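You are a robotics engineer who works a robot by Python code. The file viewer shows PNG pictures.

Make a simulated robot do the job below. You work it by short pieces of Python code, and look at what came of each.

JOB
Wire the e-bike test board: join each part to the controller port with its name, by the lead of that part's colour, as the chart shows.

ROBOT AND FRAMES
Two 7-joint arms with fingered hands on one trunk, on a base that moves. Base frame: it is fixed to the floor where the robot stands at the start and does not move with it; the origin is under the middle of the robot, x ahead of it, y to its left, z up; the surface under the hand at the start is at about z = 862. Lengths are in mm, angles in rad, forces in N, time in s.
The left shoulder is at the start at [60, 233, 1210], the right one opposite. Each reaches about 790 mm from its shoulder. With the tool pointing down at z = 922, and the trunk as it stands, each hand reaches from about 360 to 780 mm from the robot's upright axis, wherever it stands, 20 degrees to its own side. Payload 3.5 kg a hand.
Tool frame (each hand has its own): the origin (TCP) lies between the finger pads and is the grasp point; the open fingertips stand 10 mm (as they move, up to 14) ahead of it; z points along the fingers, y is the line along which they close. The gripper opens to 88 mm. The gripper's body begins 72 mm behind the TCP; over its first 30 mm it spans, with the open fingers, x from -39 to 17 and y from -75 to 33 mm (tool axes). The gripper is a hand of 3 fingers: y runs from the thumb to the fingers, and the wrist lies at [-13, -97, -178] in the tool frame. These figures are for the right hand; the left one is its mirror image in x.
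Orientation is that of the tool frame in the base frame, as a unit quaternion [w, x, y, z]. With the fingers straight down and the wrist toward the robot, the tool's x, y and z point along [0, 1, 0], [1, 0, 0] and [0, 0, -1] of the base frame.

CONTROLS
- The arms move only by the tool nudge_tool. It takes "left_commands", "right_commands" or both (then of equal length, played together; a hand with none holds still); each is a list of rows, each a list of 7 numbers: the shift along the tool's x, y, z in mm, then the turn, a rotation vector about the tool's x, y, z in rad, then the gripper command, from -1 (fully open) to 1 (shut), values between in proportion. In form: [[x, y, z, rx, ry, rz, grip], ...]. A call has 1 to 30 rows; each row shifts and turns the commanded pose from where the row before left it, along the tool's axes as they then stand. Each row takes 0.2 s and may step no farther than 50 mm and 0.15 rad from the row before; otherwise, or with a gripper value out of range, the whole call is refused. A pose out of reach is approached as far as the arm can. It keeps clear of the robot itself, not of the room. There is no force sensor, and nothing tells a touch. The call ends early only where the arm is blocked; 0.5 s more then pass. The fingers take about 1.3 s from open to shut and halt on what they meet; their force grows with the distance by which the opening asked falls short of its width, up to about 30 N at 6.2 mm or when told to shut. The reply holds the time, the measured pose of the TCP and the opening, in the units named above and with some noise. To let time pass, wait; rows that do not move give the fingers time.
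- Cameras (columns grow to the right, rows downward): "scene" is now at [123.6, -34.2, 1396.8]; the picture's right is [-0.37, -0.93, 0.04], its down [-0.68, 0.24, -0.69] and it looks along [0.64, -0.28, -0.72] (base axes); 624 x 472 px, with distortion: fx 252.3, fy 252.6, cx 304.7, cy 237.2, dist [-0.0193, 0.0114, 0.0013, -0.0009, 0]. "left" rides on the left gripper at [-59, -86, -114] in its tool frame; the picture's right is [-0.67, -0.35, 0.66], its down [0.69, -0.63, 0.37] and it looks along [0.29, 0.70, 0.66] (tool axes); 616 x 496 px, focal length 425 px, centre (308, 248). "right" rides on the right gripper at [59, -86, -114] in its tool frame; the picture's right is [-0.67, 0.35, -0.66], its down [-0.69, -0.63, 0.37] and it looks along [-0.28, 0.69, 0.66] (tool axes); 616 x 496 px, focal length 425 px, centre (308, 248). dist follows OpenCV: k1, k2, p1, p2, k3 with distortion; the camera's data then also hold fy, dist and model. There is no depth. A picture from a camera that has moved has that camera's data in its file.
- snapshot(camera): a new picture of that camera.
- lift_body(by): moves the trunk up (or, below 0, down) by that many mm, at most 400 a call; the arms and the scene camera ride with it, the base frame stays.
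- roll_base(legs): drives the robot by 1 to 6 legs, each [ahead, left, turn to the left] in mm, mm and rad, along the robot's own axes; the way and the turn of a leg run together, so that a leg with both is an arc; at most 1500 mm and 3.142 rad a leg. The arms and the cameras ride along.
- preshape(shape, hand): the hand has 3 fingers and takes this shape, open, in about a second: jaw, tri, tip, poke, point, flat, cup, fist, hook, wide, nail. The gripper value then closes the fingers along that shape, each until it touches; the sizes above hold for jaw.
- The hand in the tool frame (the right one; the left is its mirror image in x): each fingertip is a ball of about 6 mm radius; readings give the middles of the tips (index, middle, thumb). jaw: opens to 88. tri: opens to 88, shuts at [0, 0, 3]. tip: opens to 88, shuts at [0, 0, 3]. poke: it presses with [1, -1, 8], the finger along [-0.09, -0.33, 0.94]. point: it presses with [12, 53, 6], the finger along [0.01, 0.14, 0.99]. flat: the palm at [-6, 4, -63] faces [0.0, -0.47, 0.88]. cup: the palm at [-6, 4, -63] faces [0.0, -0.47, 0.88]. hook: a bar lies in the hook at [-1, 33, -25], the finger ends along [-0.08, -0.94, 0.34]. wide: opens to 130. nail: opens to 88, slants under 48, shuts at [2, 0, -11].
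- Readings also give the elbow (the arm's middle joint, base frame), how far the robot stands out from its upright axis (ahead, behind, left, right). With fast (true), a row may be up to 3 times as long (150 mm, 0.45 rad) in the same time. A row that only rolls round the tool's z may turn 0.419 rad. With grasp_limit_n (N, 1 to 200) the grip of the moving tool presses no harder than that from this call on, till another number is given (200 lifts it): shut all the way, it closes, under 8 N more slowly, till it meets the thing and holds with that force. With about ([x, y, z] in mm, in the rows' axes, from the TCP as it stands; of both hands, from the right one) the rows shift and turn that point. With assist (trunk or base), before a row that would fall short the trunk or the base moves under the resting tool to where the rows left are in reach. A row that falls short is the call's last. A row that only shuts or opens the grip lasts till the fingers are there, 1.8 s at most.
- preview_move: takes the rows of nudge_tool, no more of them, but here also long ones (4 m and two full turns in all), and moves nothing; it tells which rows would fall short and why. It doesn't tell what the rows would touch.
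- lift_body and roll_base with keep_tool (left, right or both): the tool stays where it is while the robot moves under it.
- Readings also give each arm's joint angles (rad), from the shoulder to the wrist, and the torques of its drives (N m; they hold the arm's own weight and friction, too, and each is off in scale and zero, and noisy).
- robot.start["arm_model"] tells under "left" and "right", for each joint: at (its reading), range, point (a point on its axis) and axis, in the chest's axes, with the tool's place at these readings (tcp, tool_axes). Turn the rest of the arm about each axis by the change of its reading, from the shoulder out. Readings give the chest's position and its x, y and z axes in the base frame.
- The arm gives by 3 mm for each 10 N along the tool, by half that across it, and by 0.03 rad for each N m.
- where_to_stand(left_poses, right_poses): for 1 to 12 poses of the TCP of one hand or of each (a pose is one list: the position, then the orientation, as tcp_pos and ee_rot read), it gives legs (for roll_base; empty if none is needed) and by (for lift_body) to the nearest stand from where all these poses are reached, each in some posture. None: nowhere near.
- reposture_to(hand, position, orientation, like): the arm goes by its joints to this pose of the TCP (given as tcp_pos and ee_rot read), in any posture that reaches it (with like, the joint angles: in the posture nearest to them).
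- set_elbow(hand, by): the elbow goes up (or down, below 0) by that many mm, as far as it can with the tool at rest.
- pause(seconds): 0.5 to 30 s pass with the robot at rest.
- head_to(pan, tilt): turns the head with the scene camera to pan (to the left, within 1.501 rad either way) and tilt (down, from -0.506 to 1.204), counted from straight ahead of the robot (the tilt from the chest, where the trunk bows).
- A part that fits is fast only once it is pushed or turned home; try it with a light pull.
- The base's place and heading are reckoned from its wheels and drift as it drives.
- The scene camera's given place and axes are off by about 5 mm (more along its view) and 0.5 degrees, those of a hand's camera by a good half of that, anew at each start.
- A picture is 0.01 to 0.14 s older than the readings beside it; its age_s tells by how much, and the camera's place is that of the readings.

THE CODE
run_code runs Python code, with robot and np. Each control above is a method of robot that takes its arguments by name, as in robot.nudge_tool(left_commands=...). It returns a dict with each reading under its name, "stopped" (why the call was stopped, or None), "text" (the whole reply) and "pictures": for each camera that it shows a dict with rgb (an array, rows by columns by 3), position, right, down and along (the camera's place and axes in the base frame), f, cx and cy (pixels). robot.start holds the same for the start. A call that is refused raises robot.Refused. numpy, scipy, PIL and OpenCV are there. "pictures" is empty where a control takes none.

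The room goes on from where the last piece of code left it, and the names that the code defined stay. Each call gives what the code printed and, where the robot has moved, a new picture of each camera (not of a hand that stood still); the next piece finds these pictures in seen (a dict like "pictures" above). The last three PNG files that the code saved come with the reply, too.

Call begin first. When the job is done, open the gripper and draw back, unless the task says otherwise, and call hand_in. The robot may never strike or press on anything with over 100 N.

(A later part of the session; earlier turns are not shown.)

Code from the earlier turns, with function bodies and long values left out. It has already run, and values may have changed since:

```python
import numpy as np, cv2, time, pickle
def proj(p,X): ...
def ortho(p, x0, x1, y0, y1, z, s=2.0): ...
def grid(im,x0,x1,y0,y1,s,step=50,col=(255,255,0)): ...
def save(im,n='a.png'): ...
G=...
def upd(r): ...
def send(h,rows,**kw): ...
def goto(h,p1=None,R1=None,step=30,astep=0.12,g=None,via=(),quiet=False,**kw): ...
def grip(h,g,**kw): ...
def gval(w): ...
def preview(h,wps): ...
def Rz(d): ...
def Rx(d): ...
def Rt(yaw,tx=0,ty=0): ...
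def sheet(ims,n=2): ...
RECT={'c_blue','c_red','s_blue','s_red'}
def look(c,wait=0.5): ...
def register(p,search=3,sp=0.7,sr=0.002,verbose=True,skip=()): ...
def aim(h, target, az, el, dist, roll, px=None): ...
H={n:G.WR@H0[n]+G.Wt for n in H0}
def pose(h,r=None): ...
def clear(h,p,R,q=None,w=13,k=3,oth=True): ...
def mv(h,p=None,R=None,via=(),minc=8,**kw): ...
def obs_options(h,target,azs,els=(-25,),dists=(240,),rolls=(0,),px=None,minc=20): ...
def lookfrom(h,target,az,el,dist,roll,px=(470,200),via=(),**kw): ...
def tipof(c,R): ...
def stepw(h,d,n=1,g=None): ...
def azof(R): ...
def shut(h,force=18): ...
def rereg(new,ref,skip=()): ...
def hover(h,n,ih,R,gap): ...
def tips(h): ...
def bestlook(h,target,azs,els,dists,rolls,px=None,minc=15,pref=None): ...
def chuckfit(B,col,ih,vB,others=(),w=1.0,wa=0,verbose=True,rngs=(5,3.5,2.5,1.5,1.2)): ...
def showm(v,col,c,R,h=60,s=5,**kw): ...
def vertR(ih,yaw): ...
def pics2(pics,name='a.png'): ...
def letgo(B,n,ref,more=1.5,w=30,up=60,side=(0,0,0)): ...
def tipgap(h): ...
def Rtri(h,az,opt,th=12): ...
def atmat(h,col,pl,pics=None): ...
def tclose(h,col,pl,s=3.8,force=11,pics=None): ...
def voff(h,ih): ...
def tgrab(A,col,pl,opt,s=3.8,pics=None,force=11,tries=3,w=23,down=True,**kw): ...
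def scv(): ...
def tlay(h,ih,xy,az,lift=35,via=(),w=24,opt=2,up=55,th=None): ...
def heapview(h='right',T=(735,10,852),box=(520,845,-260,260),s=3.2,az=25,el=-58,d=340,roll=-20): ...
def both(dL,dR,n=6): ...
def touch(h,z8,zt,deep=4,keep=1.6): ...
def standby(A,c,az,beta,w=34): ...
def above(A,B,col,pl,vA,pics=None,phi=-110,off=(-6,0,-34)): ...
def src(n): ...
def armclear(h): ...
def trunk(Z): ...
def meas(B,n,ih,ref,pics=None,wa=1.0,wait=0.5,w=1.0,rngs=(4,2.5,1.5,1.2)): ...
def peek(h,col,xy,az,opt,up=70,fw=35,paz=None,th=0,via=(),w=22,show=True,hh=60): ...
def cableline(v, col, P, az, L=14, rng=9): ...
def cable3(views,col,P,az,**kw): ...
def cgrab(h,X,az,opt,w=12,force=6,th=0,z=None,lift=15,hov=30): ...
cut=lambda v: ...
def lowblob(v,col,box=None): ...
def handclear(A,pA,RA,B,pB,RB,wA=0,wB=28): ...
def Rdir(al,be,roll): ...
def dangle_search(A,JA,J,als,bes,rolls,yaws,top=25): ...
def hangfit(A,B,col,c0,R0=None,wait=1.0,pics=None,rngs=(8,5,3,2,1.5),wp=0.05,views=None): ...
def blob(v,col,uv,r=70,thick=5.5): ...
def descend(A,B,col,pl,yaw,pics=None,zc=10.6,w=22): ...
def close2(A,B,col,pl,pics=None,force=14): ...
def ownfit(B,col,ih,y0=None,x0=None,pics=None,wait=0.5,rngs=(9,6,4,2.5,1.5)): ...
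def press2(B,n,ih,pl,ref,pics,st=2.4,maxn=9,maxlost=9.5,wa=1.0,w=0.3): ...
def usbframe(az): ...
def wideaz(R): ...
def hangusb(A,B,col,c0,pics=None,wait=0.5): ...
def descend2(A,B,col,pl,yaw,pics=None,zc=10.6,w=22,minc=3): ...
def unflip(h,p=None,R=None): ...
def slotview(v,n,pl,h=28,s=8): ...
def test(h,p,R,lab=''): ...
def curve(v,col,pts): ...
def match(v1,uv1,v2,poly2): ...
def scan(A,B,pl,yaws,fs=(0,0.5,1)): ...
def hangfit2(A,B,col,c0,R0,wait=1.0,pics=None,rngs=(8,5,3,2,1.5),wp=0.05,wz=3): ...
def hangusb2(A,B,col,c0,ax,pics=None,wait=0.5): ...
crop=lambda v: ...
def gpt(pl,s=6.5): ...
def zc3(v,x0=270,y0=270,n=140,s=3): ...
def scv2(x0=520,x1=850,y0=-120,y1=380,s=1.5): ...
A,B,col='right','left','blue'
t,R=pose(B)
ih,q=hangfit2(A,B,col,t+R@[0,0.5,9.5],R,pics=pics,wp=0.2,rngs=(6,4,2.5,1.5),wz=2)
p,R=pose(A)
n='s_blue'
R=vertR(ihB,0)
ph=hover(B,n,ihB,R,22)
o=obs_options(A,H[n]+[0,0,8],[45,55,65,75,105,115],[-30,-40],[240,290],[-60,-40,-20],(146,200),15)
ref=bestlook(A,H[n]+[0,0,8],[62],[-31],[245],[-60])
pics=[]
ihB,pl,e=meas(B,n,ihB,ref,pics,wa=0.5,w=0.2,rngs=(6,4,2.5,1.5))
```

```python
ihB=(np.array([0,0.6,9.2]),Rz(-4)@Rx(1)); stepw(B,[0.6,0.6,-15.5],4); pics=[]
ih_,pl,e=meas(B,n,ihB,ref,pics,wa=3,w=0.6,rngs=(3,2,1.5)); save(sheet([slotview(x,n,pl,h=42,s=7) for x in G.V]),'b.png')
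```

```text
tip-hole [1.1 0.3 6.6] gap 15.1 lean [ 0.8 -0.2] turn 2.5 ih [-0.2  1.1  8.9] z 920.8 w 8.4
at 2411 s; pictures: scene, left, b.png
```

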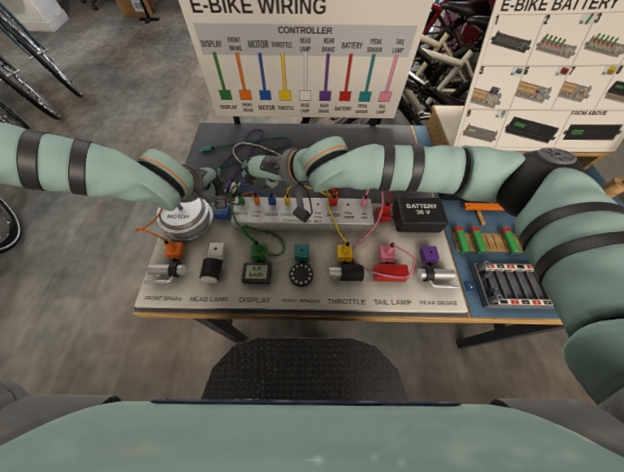

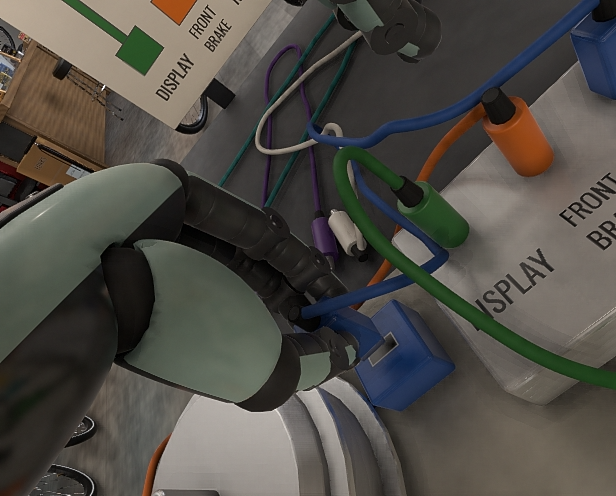

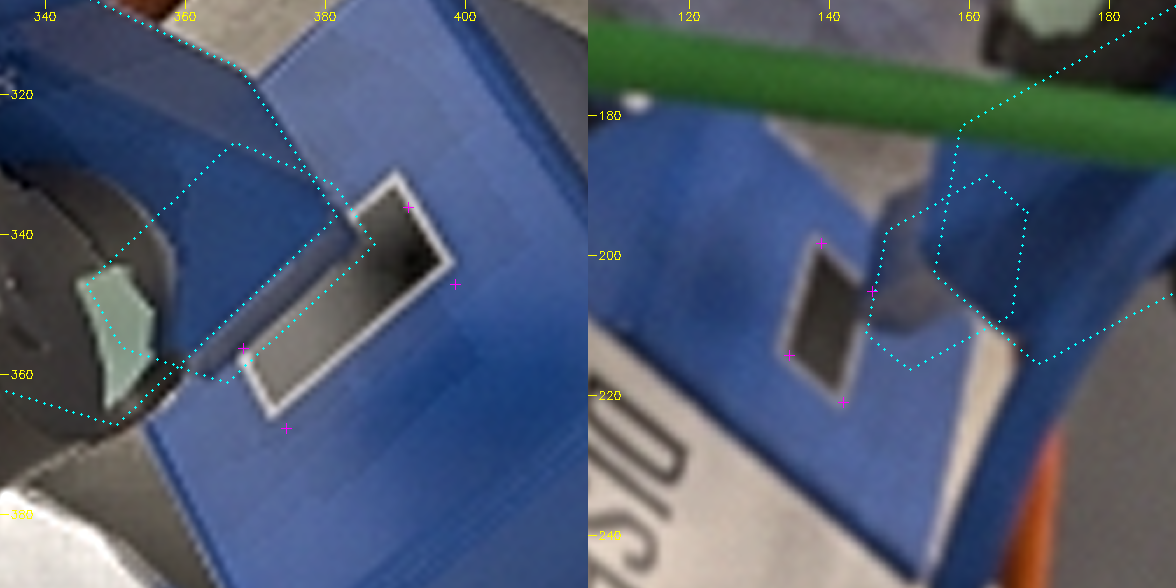

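```python
lib='''
def meas2(B,n,ih,ref,dB,pics=None,wa=1.0,wait=0.5,w=1.0,rngs=(4,2.5,1.5,1.2)):
    col=n[2:]; L=rereg(look(ref['cam'],wait),ref,[n]); vB=register(look(B,0),skip=[n],verbose=False); vB['position']=np.array(vB['position'])+dB
    ih,pl,V=chuckfit(B,col,ih,vB,[L],w=w,wa=wa,verbose=False,rngs=rngs); e=tipof(*pl)-H[n]
    xd=(np.degrees(np.arctan2(pl[1][1,0],pl[1][0,0]))%180)-90
    print('tip-hole',e.round(1),'gap %.1f lean'%(pl[0][2]-14-H[n][2]),np.degrees(pl[1][:2,2]).round(1),('turn %.1f'%xd if n in RECT else ''),'ih',ih[0].round(1),'z %.1f w %.1f'%(pose(B)[0][2],G.last[B+'_grip_width']))
    if pics is not None: pics+=[showm(x,col,*pl,h=40,s=4,extra=[H[n]]) for x in V]
    G.ihB=ih; G.plB=pl; G.V=V
    return ih,pl,e
'''
open('lib80.py','w').write(lib); exec(lib); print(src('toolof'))
dB=np.array([-1.6,0,0]); ihB,pl,e=meas2(B,n,ih_,ref,dB,wa=2,w=0.4,rngs=(3,2,1.5))
stepw(B,[-e[0],-e[1]*0.7,2.0-e[2]],2); ihB,pl,e=meas2(B,n,ihB,ref,dB,wa=2,w=0.4,rngs=(3,2,1.5)); save(sheet([slotview(x,n,pl,h=36,s=7) for x in G.V]),'b.png')
```

```text
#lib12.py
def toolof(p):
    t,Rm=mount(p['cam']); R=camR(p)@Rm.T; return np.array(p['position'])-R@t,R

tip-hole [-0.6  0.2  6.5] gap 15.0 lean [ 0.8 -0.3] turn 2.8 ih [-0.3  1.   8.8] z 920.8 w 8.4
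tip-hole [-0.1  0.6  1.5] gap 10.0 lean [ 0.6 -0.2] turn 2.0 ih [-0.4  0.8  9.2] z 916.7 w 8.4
at 2414 s; pictures: scene, left, b.png
```

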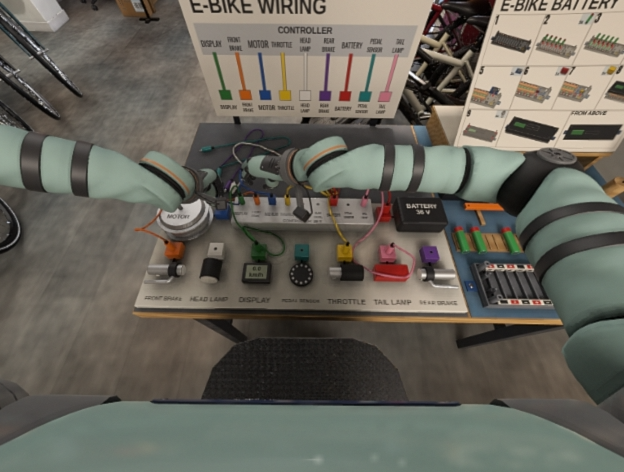

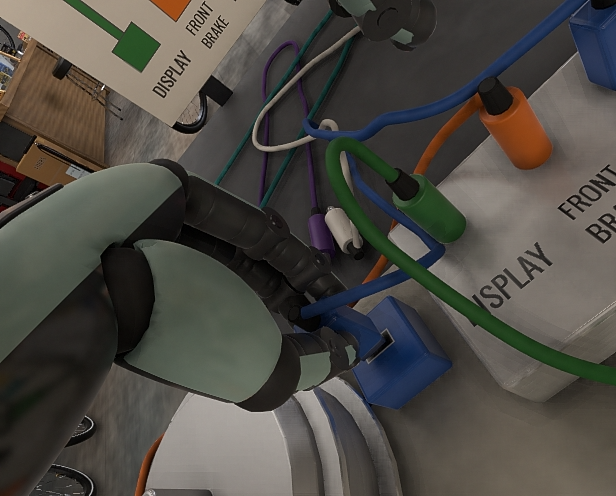

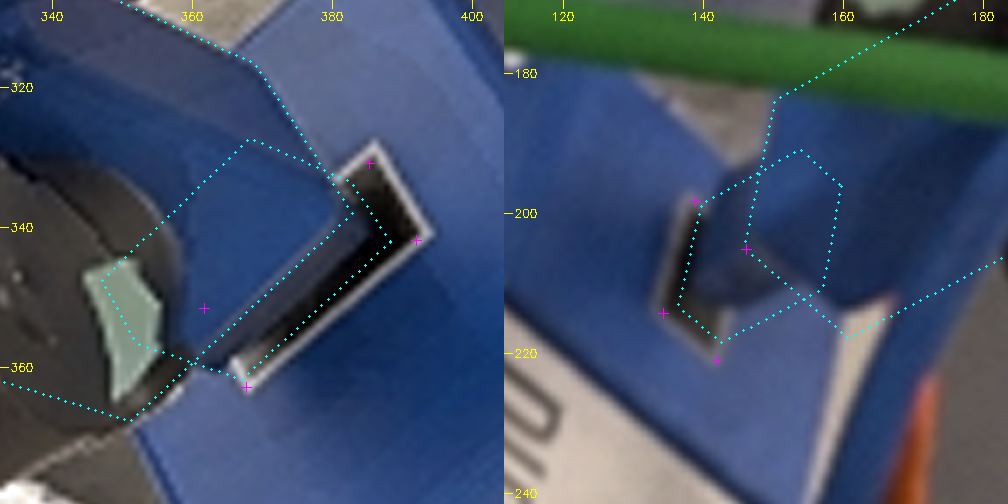

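```python
p,R=pose(B); send(B,[[*(R.T@np.array([0,-1.4,0])),0,0,np.radians(2.0),1]]); stepw(B,[0,0,-2.0],1)
dB=np.array([-1.6,0.6,0]); ihB,pl,e=meas2(B,n,ihB,ref,dB,wa=2,w=0.4,rngs=(3,2,1.5)); save(sheet([slotview(x,n,pl,h=36,s=7) for x in G.V]),'b.png'); print(tips(B))
```

```text
tip-hole [-0.3 -1.2 -0.1] gap 8.4 lean [ 0.3 -0.1] turn -4.6 ih [-0.8  0.4  9.5] z 914.6 w 8.4
w 8.4 i [-7.   9.6  2.7] m [ 7.3 10.2  3. ] t [-0.1 -9.9  1.8]
at 2416 s; pictures: scene, b.png
```

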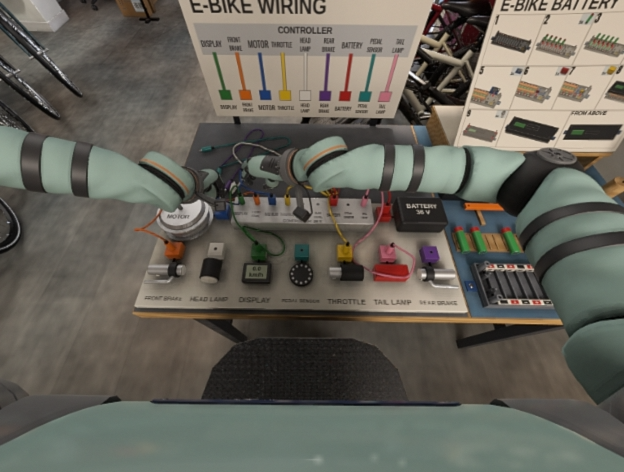

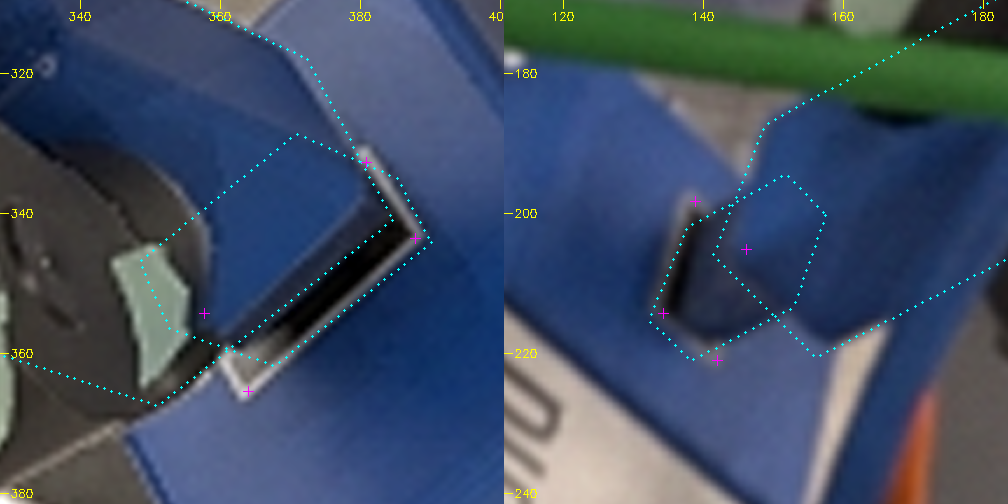

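```python
def zoom2(B,ref,n,h=30,s=6):
    out=[]
    for k,cam in enumerate((B,ref['cam'])):
        v=look(cam,0.5 if k==0 else 0); uv=proj(v,H[n]+[0,0,6]) if k==0 else proj(ref,H[n]+[0,0,6]); o=crop(np.clip(v['rgb']*1.7,0,255).astype(np.uint8),uv,h,s); out.append(o)
    return out
stepw(B,[-0.5,0,0],1); z0=pose(B)[0][2]; pics=[]; cmd=0
for k in range(3):
    stepw(B,[0,0,-2.3],2); cmd+=2.3; pics+=zoom2(B,ref,n); print(cmd,round(z0-pose(B)[0][2],1),tips(B))
pics2(pics)
```

```text
2.3 0.2 w 8.3 i [-7.   9.6  2.7] m [ 7.3 10.2  3. ] t [-0.1 -9.9  1.8]
4.6 2.3 w 8.4 i [-7.   9.6  2.7] m [ 7.3 10.2  3. ] t [-0.1 -9.9  1.8]
6.8999999999999995 3.6 w 8.5 i [-7.   9.6  2.7] m [ 7.3 10.2  3. ] t [-0.1 -9.9  1.8]
at 2420 s; pictures: scene, left, a.png
```

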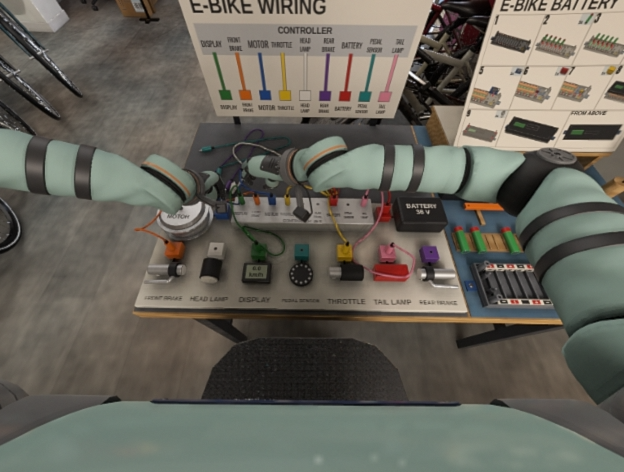

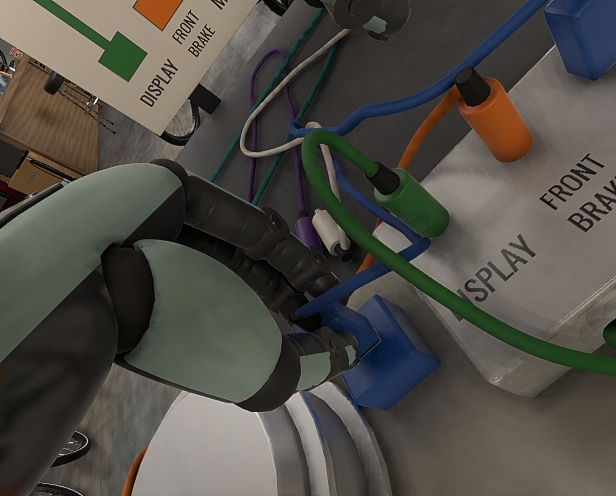

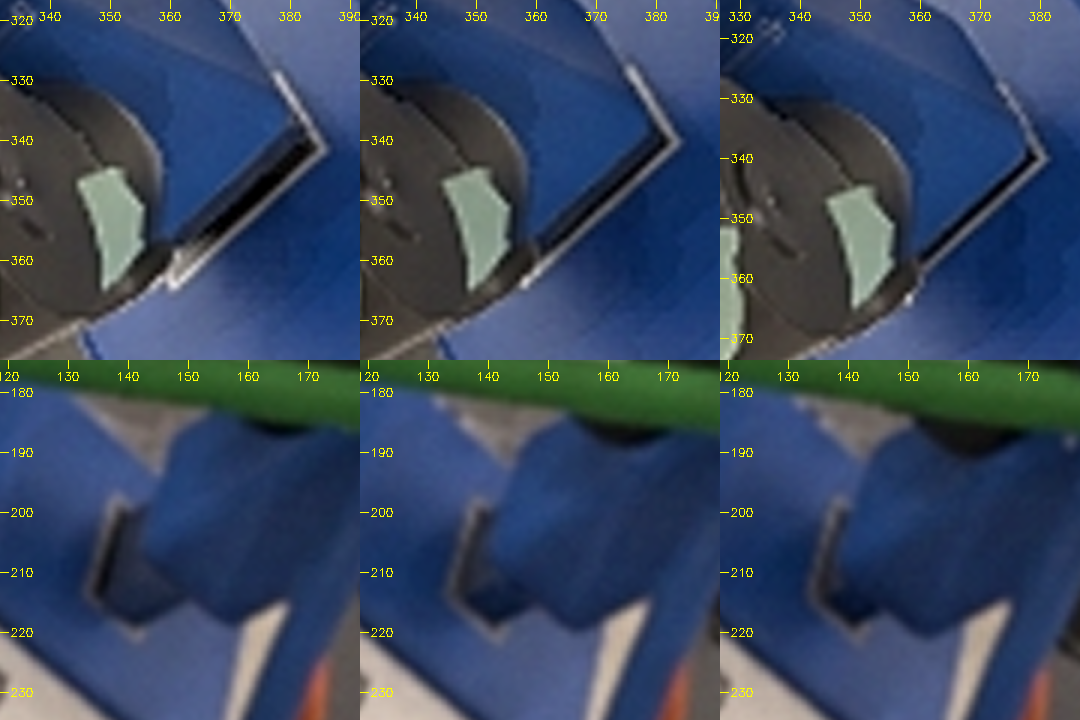

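```python
pics=[]
for k in range(4):
    stepw(B,[0,0,-2.3],2); cmd+=2.3; pics+=zoom2(B,ref,n); dz=z0-pose(B)[0][2]; print(round(cmd,1),round(dz,1),pose(B)[0][2],tips(B))
    if cmd-dz>7: break
pics2(pics); G.over=cmd-dz
```

```text
9.2 4.5 909.7 w 8.6 i [-7.   9.6  2.7] m [ 7.3 10.2  3. ] t [-0.1 -9.9  1.8]
11.5 5.6 908.6 w 8.6 i [-7.   9.6  2.7] m [ 8.  10.   1.8] t [-0.1 -9.9  1.8]
13.8 9.2 905.0 w 8.6 i [-7.   9.6  2.7] m [8.6 9.3 2.9] t [-0.1 -9.9  1.8]
16.1 8.9 905.3 w 8.6 i [-7.   9.6  2.7] m [8.6 9.3 2.9] t [-0.1 -9.9  1.8]
at 2424 s; pictures: scene, left, a.png
```

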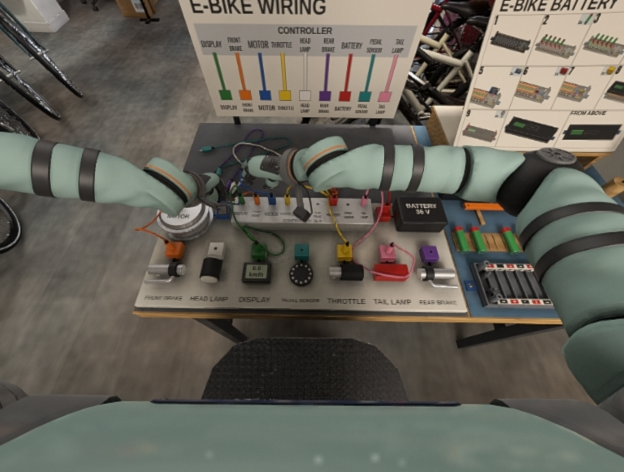

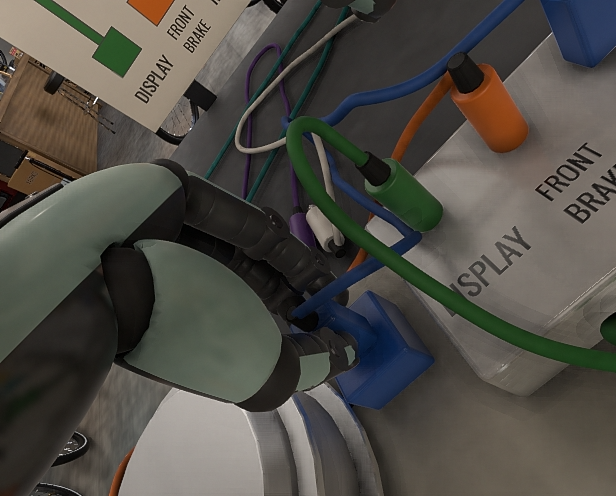

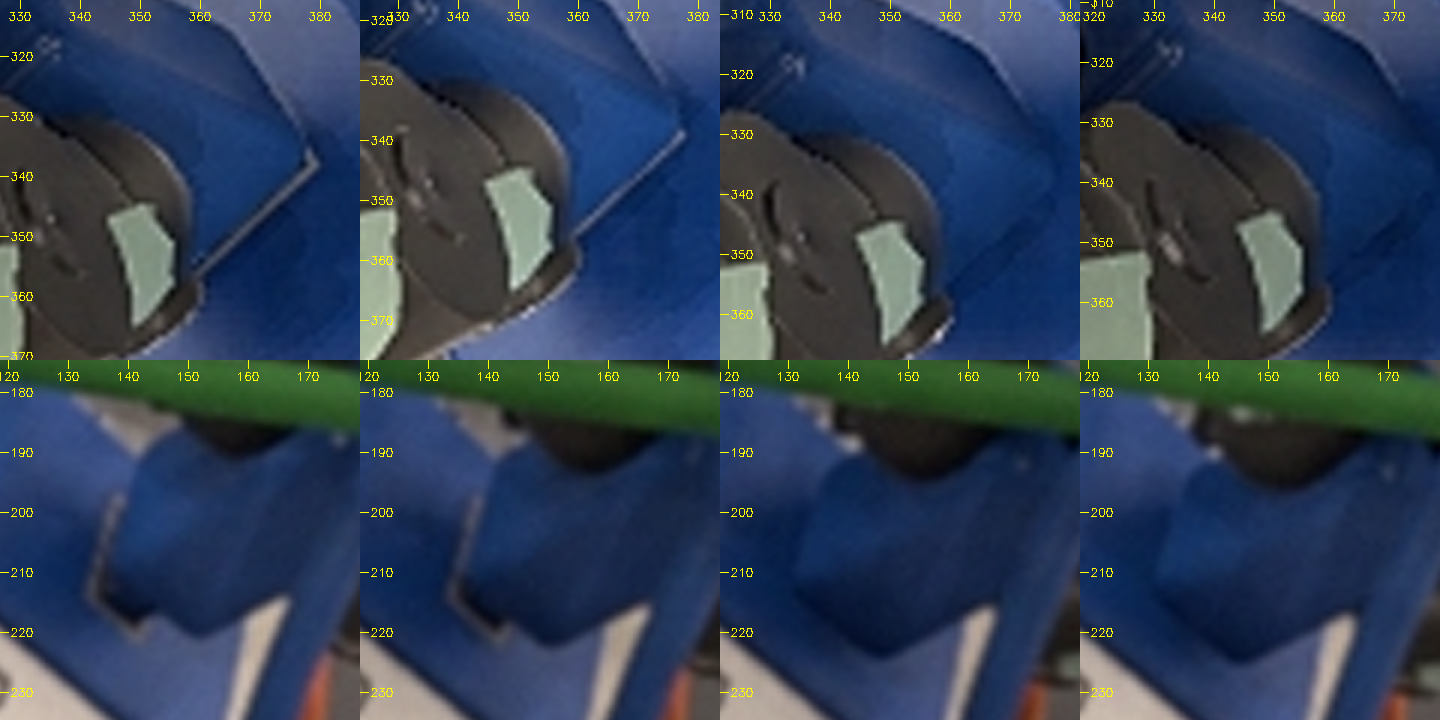

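```python
ims=letgo(B,n,ref,more=0.3,w=26,side=(10,0,0),up=90); save(sheet(ims),'a.png'); save(sheet(zoom2(B,ref,n,h=45,s=5)),'b.png')
```

```text
blue c [469.97 196.38 897.84] axis [0.002, -0.001, -1.0] az -31.8 n [(33, 151), (37, 115)] mad 0.64 
s_blue seat gap -0.08
at 2431 s; pictures: scene, left, a.png, b.png
```

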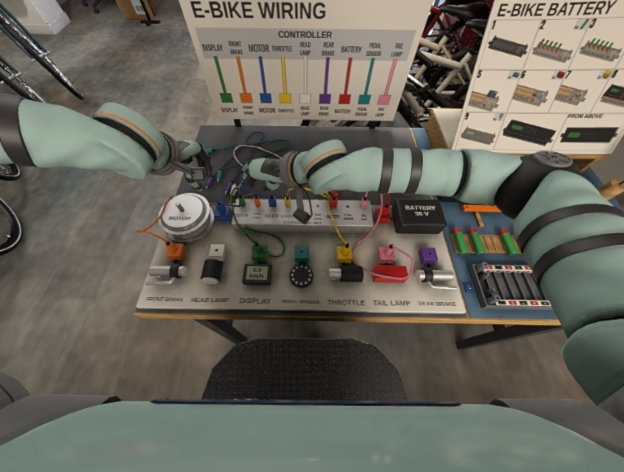

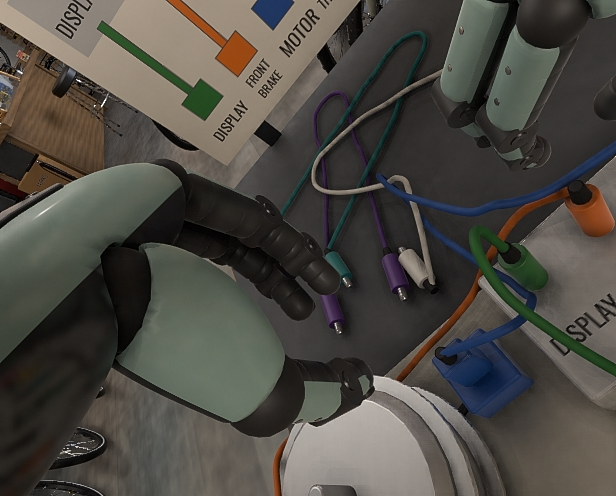

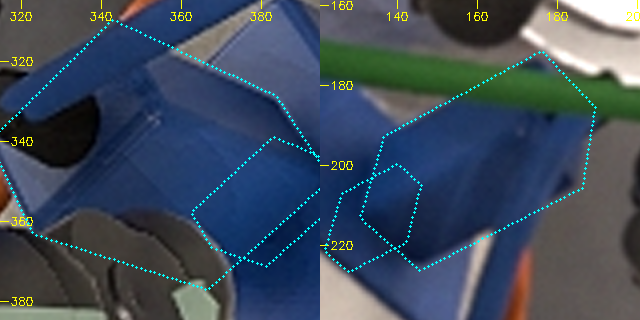

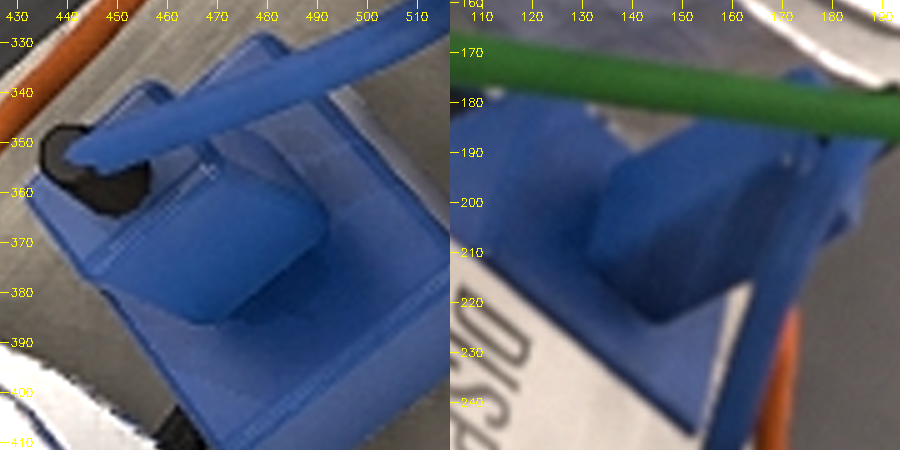

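```python
p,R=pose('right'); goto('right',p+[0,-30,70],R,step=12,quiet=True); mv('right',[540,-150,1100],Rt(30),quiet=True)
p,R=pose('left'); goto('left',p+[30,30,60],R,step=12,quiet=True)
p,R=aim('left',(620,170,855),-15,-62,290,20,(460,190)); mv('left',p,R,quiet=True); v1=register(look('left'),verbose=False)
box=(490,780,-30,340); save(np.clip(grid(ortho(v1,*box,856,3.6),*box,3.6)*1.4,0,255).astype(np.uint8),'a.png'); print(v1['position'])
```

```text
[ 489.86  208.17 1109.95]
at 2438 s; pictures: scene, right, left, a.png
```

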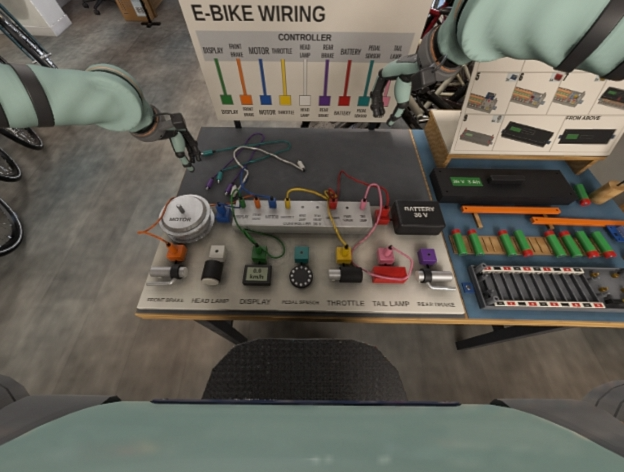

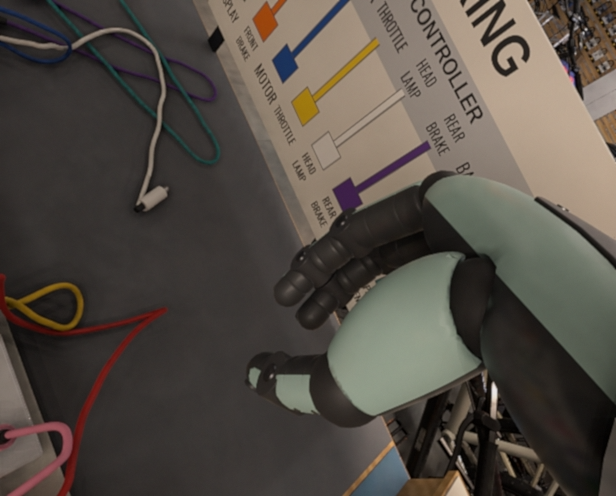

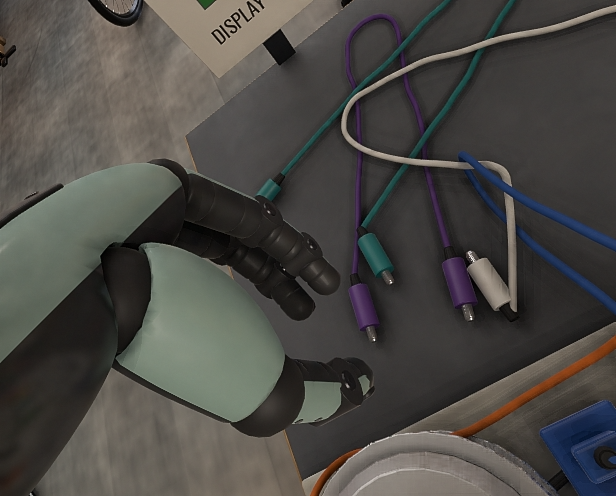

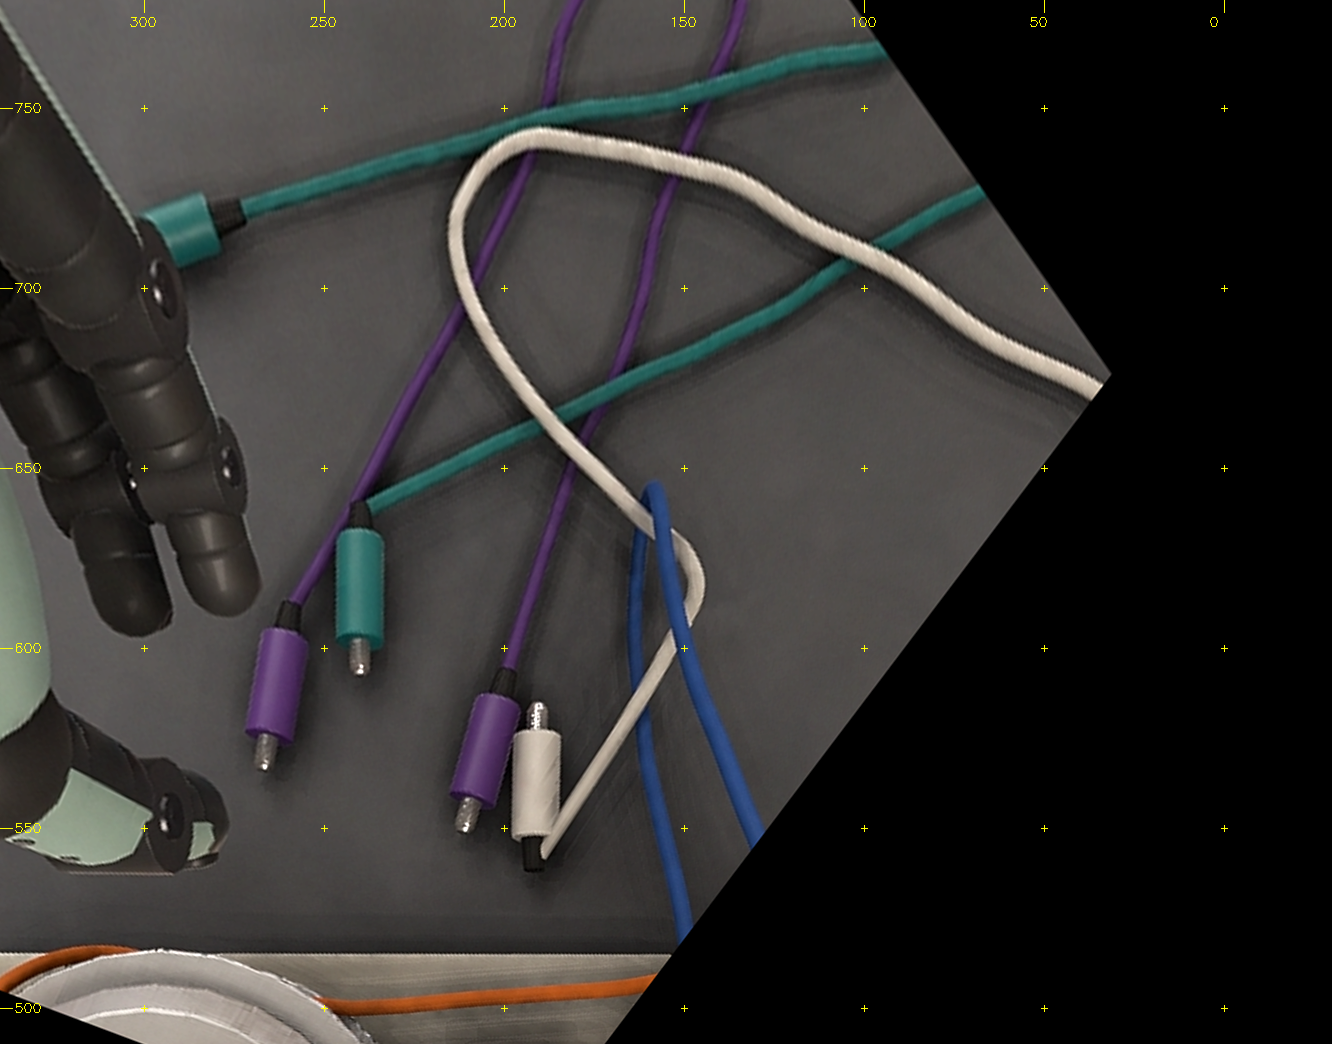

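```python
v2=lookfrom('left',(600,150,875),-75,-35,230,40,px=(470,200)); print(v2['position'])
```

```text
q [ 1.26  0.61 -0.8   0.24  2.64 -1.61 -1.11]
left reg 0 rms -1.00 d [0. 0. 0.] [0. 0. 0.]
[ 550.89  332.41 1008.23]
at 2442 s; pictures: scene, left
```

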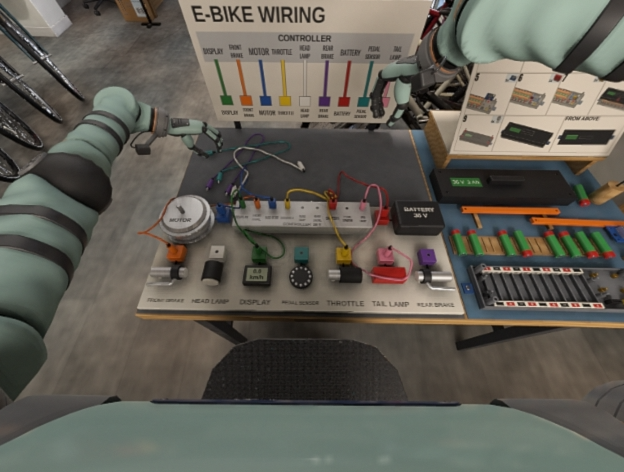

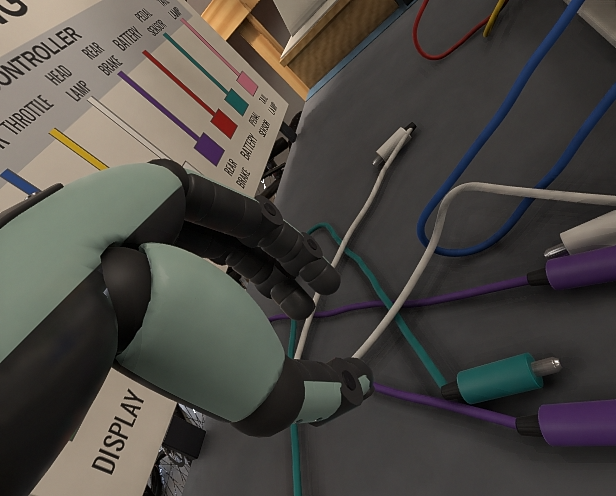

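```python
wp2=[(455,190),(470,186),(500,190),(550,196),(600,200),(615,202)]
def poly_from_ortho(v,pts,z=856): return [proj(v,np.array([x,y,z])) for x,y in pts]
for xy in ((560,177.5),(575,168.5),(590,159.5),(605,150.5),(618,146.5)):
    r=match(v1,proj(v1,np.array([*xy,856.])),v2,wp2); print('white',r[1].round(1),round(r[0],1))
up2=[(423,240),(423,218),(445,188),(470,160),(500,118),(525,75),(555,35),(580,3)]
for xy in ((560,133.5),(580,143),(600,150),(620,155),(640,158)):
    r=match(v1,proj(v1,np.array([*xy,856.])),v2,up2); print('blue up',r[1].round(1),round(r[0],1))
lo2=[(440,251),(470,251),(500,235),(530,197),(570,150),(615,90)]
for xy in ((540,153.5),(560,159.5),(575,161),(605,163.5),(625,163)):
    r=match(v1,proj(v1,np.array([*xy,856.])),v2,lo2); print('blue lo',r[1].round(1),round(r[0],1))
```

```text
white [557.3 178.7 865.8] 0.1
white [570.  170.8 871.1] 0.2
white [581.8 163.5 876.9] 0.1
white [592.9 156.6 882.6] 0.1
white [602.7 153.9 886.3] 0.1
blue up [541.8 152.8 921.7] 0.1
blue up [558.9 158.3 915.5] 0.0
blue up [578.4 161.4 905.9] 0.0
blue up [598.1 164.  898.8] 0.0
blue up [621.6 164.2 887.2] 0.0
blue lo [532.7 161.5 893.5] 0.4
blue lo [552.4 164.7 883.3] 0.2
blue lo [569.1 164.3 873.6] 0.1
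blue lo [605.3 163.4 855.5] 0.1
blue lo [622.2 163.9 861.2] 0.2
at 2442 s; pictures: none, as the robot has not moved
```

```python
grip('left',gval(18)); X=np.array([584,162.3,903.8]); RL=Rtri('left',188,1,-10); print(RL[:,2]); pL=X-RL@[0,-0.5,1.0]
mv('left',pL+[0,0,35],RL,via=[([580,230,1020],Rt(-60))],minc=4); goto('left',pL,RL,step=7); vb=look('left'); shut('left',5); print(tips('left')); save(sheet([zc3(vb,250,240,200,2),zc3(look('left',0),250,240,200,2)]),'a.png')
```

```text
[ 0.18 -0.04 -0.98]
left at [581.34 160.   940.  ] err [-2.54 -1.84  0.19] ang 0.006 w 19.5
   q [ 1.1   0.87 -0.89  1.31  2.09 -1.21 -0.72] clr (80.5, 'ttip', 'table')
left at [586.63 162.01 906.1 ] err [2.74 0.16 1.29] ang 0.007 w 19.5
width 0.0 [[-8.1, 2.8, 3.7], [7.9, 1.1, 3.9], [1.2, -7.3, 3.0]]
w 0.0 i [-8.1  2.8  3.7] m [7.9 1.1 3.9] t [ 1.2 -7.3  3. ]
at 2450 s; pictures: scene, left, a.png
```

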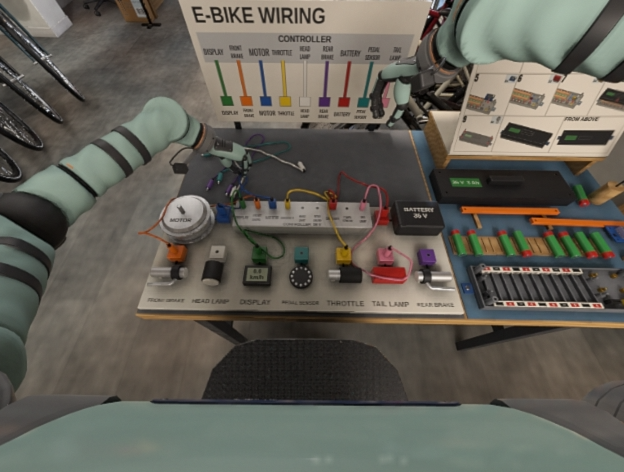

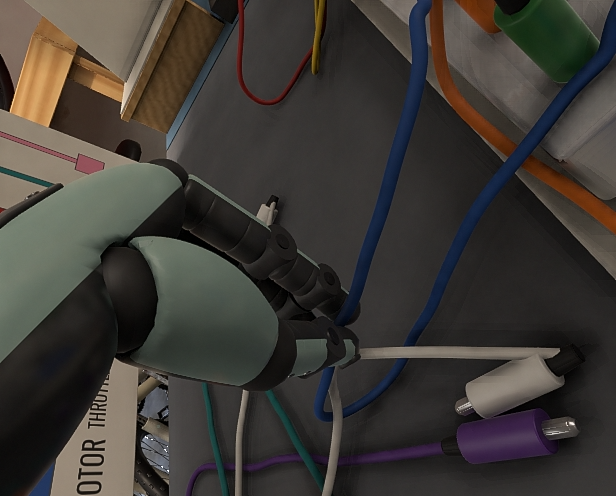

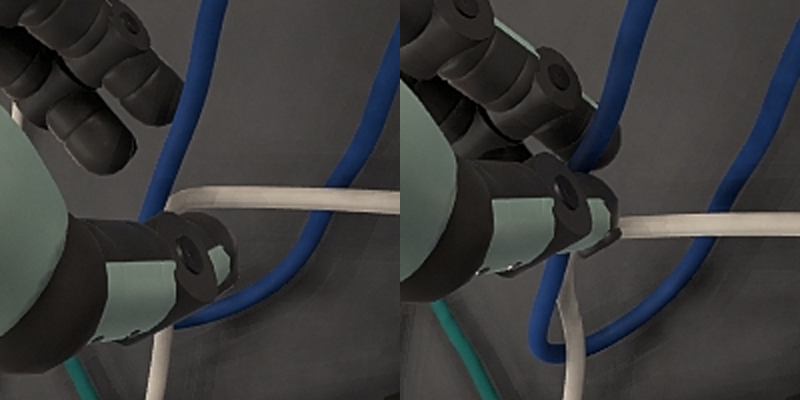

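```python
ims=[]
for P in ([590,125,905],[588,85,903],[575,45,895],[565,25,880]):
    mv('left',P,RL,step=8,quiet=True,minc=4); ims.append(scv2(480,800,-100,330,1.4))
upd(robot.pause(seconds=1)); grip('left',gval(20)); goto('left',[570,40,960],RL,step=10,quiet=True); ims.append(scv2(480,800,-100,330,1.4))
mv('left',[585,150,1030],Rt(-75),quiet=True); ims.append(scv2(480,800,-100,330,1.4)); save(sheet(ims,3),'a.png'); v2=register(look('left',0),verbose=False)
```

```text
at 2462 s; pictures: scene, left, a.png
```

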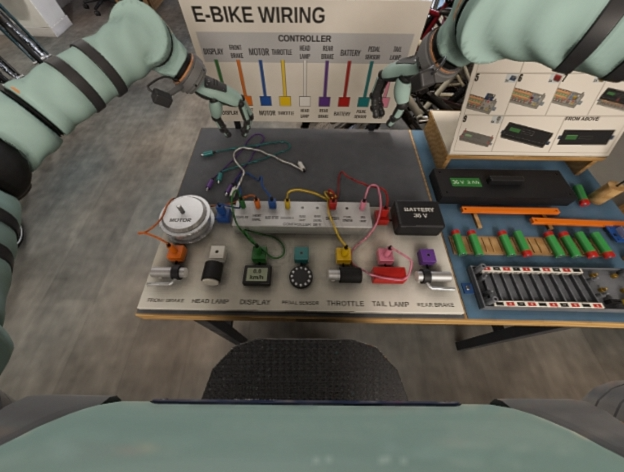

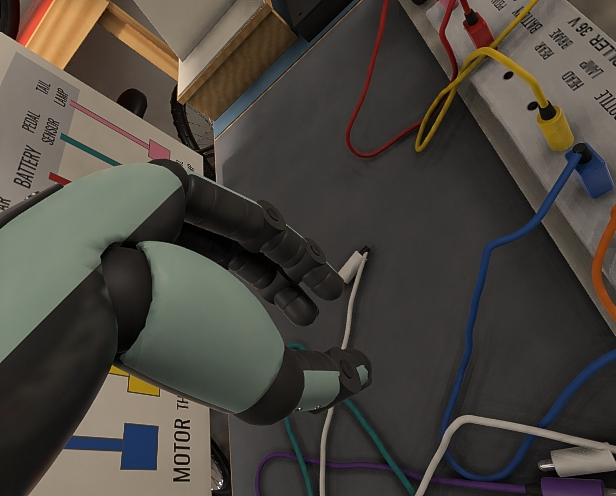

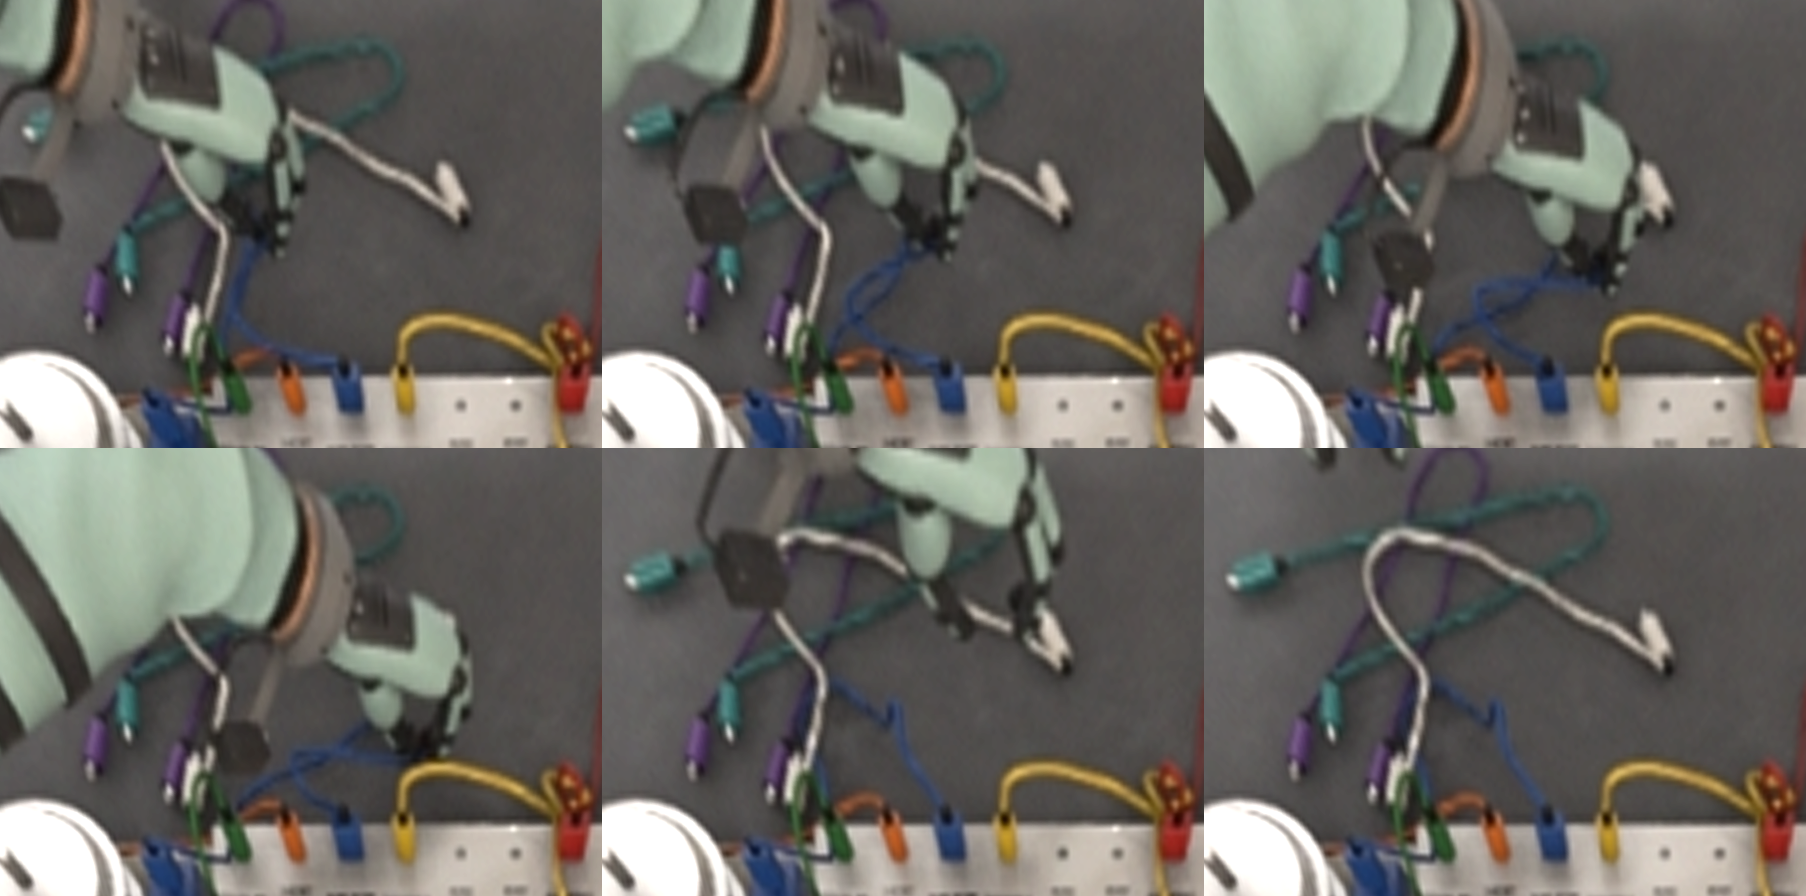

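```python
mv('left',[560,300,1060],Rt(-50),quiet=True); trunk(1140)
for az,th in ((148,0),(148,-10),(140,0),(135,0),(148,10)):
    R=Rtri('right',az,1,th); p=np.array([585,161,881.]); t=preview('right',[(p+[0,0,30],R),(p,R)])['text']; print(az,th,t[:60].replace('\n',' | '),end=' '); test('right',p,R)
```

```text
trunk [  15.  -10. 1141.] (251.8, 'arm1', 'parts') (216.1, 'arm12', 'stand')
148 0 every row is in reach | right fingertips at the last pose, as   right [585. 161. 881.] (np.float64(1.28), array([ 1.57,  0.08, -1.23,  0.74,  1.66, -0.93,  0.18]), [(22.3, 'ttip', 'table')])
148 -10 every row is in reach | right fingertips at the last pose, as   right [585. 161. 881.] (np.float64(0.78), array([ 1.58,  0.13, -1.34,  0.92,  1.38, -0.87,  0.41]), [(21.6, 'itip', 'table')])
140 0 every row is in reach | right fingertips at the last pose, as   right [585. 161. 881.] (np.float64(1.05), array([ 1.59,  0.1 , -1.3 ,  0.82,  1.53, -0.91,  0.47]), [(22.3, 'ttip', 'table')])
135 0 every row is in reach | right fingertips at the last pose, as   right [585. 161. 881.] (np.float64(0.95), array([ 1.6 ,  0.1 , -1.33,  0.85,  1.46, -0.92,  0.64]), [(22.3, 'ttip', 'table')])
148 10 every row is in reach | right fingertips at the last pose, as   right [585. 161. 881.] (np.float64(1.65), array([ 1.53,  0.06, -1.11,  0.62,  1.84, -0.95,  0.  ]), [(21.6, 'mtip', 'table')])
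at 2468 s; pictures: scene, left
```

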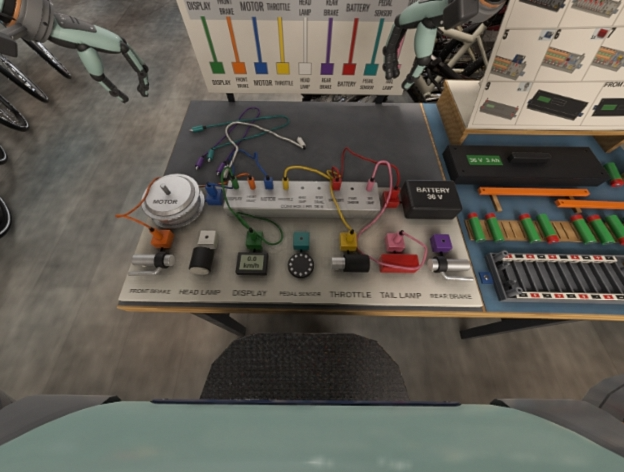

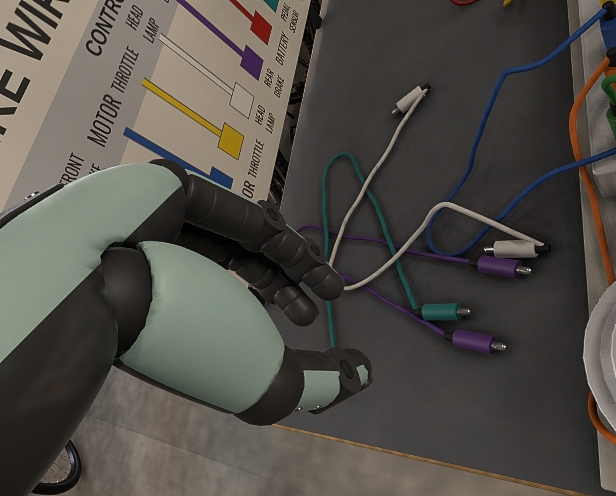

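```python
A,B,col='right','left','white'
grip(A,gval(16)); RA=Rtri(A,143,1,-6); mv(A,[588,150,930],RA,via=[([570,40,1020],RA)],minc=4)
vA=register(look(A),verbose=False); vB=register(look(B,0),verbose=False); save(vB['rgb'],'b.png')
for P in ([575,168,873],[586,161,879]):
    try: cable3([vA,vB,v2],'white',P,148,L=8)
    except Exception as ex: print(ex)
```

```text
right at [589.47 150.28 927.7 ] err [ 1.47  0.28 -2.3 ] ang 0.004 w 18.6
   q [ 1.69  0.2  -1.35  0.99  1.52 -0.96  0.55] clr (70.9, 'ttip', 'table')
cable [577.3 171.6 876. ] dir [-0.81  0.43 -0.39] az 152 angle 29
cable [589.  165.7 882.6] dir [-0.82  0.43 -0.39] az 152 angle 29
at 2472 s; pictures: scene, right, b.png
```

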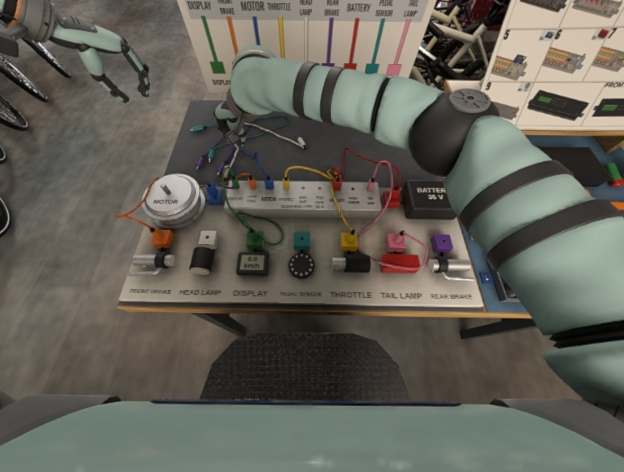

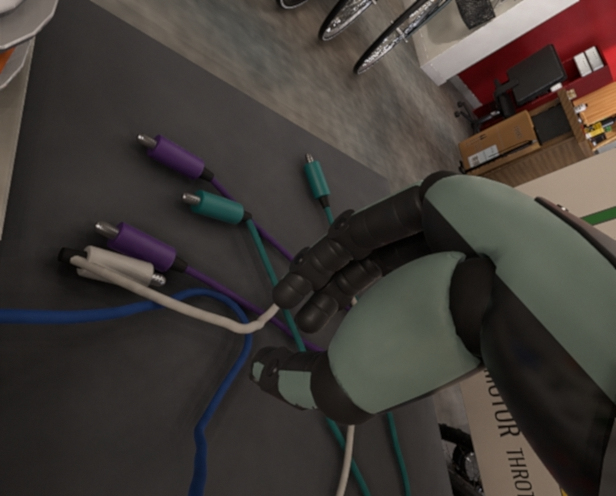

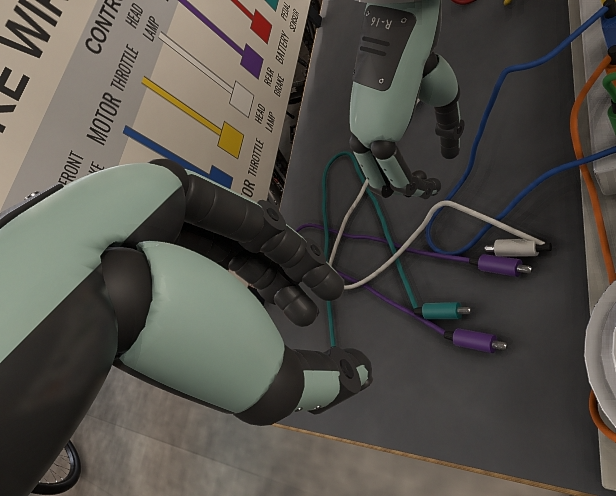

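```python
cgrab(A,[583.5,168.4,879.3],148,1,w=16,force=5,th=-14,z=878.8,lift=20,hov=32)
```

```text
down err [-1.18 -0.86 -0.8 ] [ 1.65  0.14 -1.46  1.    1.3  -0.82  0.56]
width 0.1 [[8.3, 2.7, 2.5], [-8.3, 1.9, 5.5], [-0.6, -8.5, 3.9]]
w 0.1 i [8.3 2.7 2.5] m [-8.3  1.9  5.5] t [-0.6 -8.5  3.9]
at 2481 s; pictures: scene, right, b.png
```

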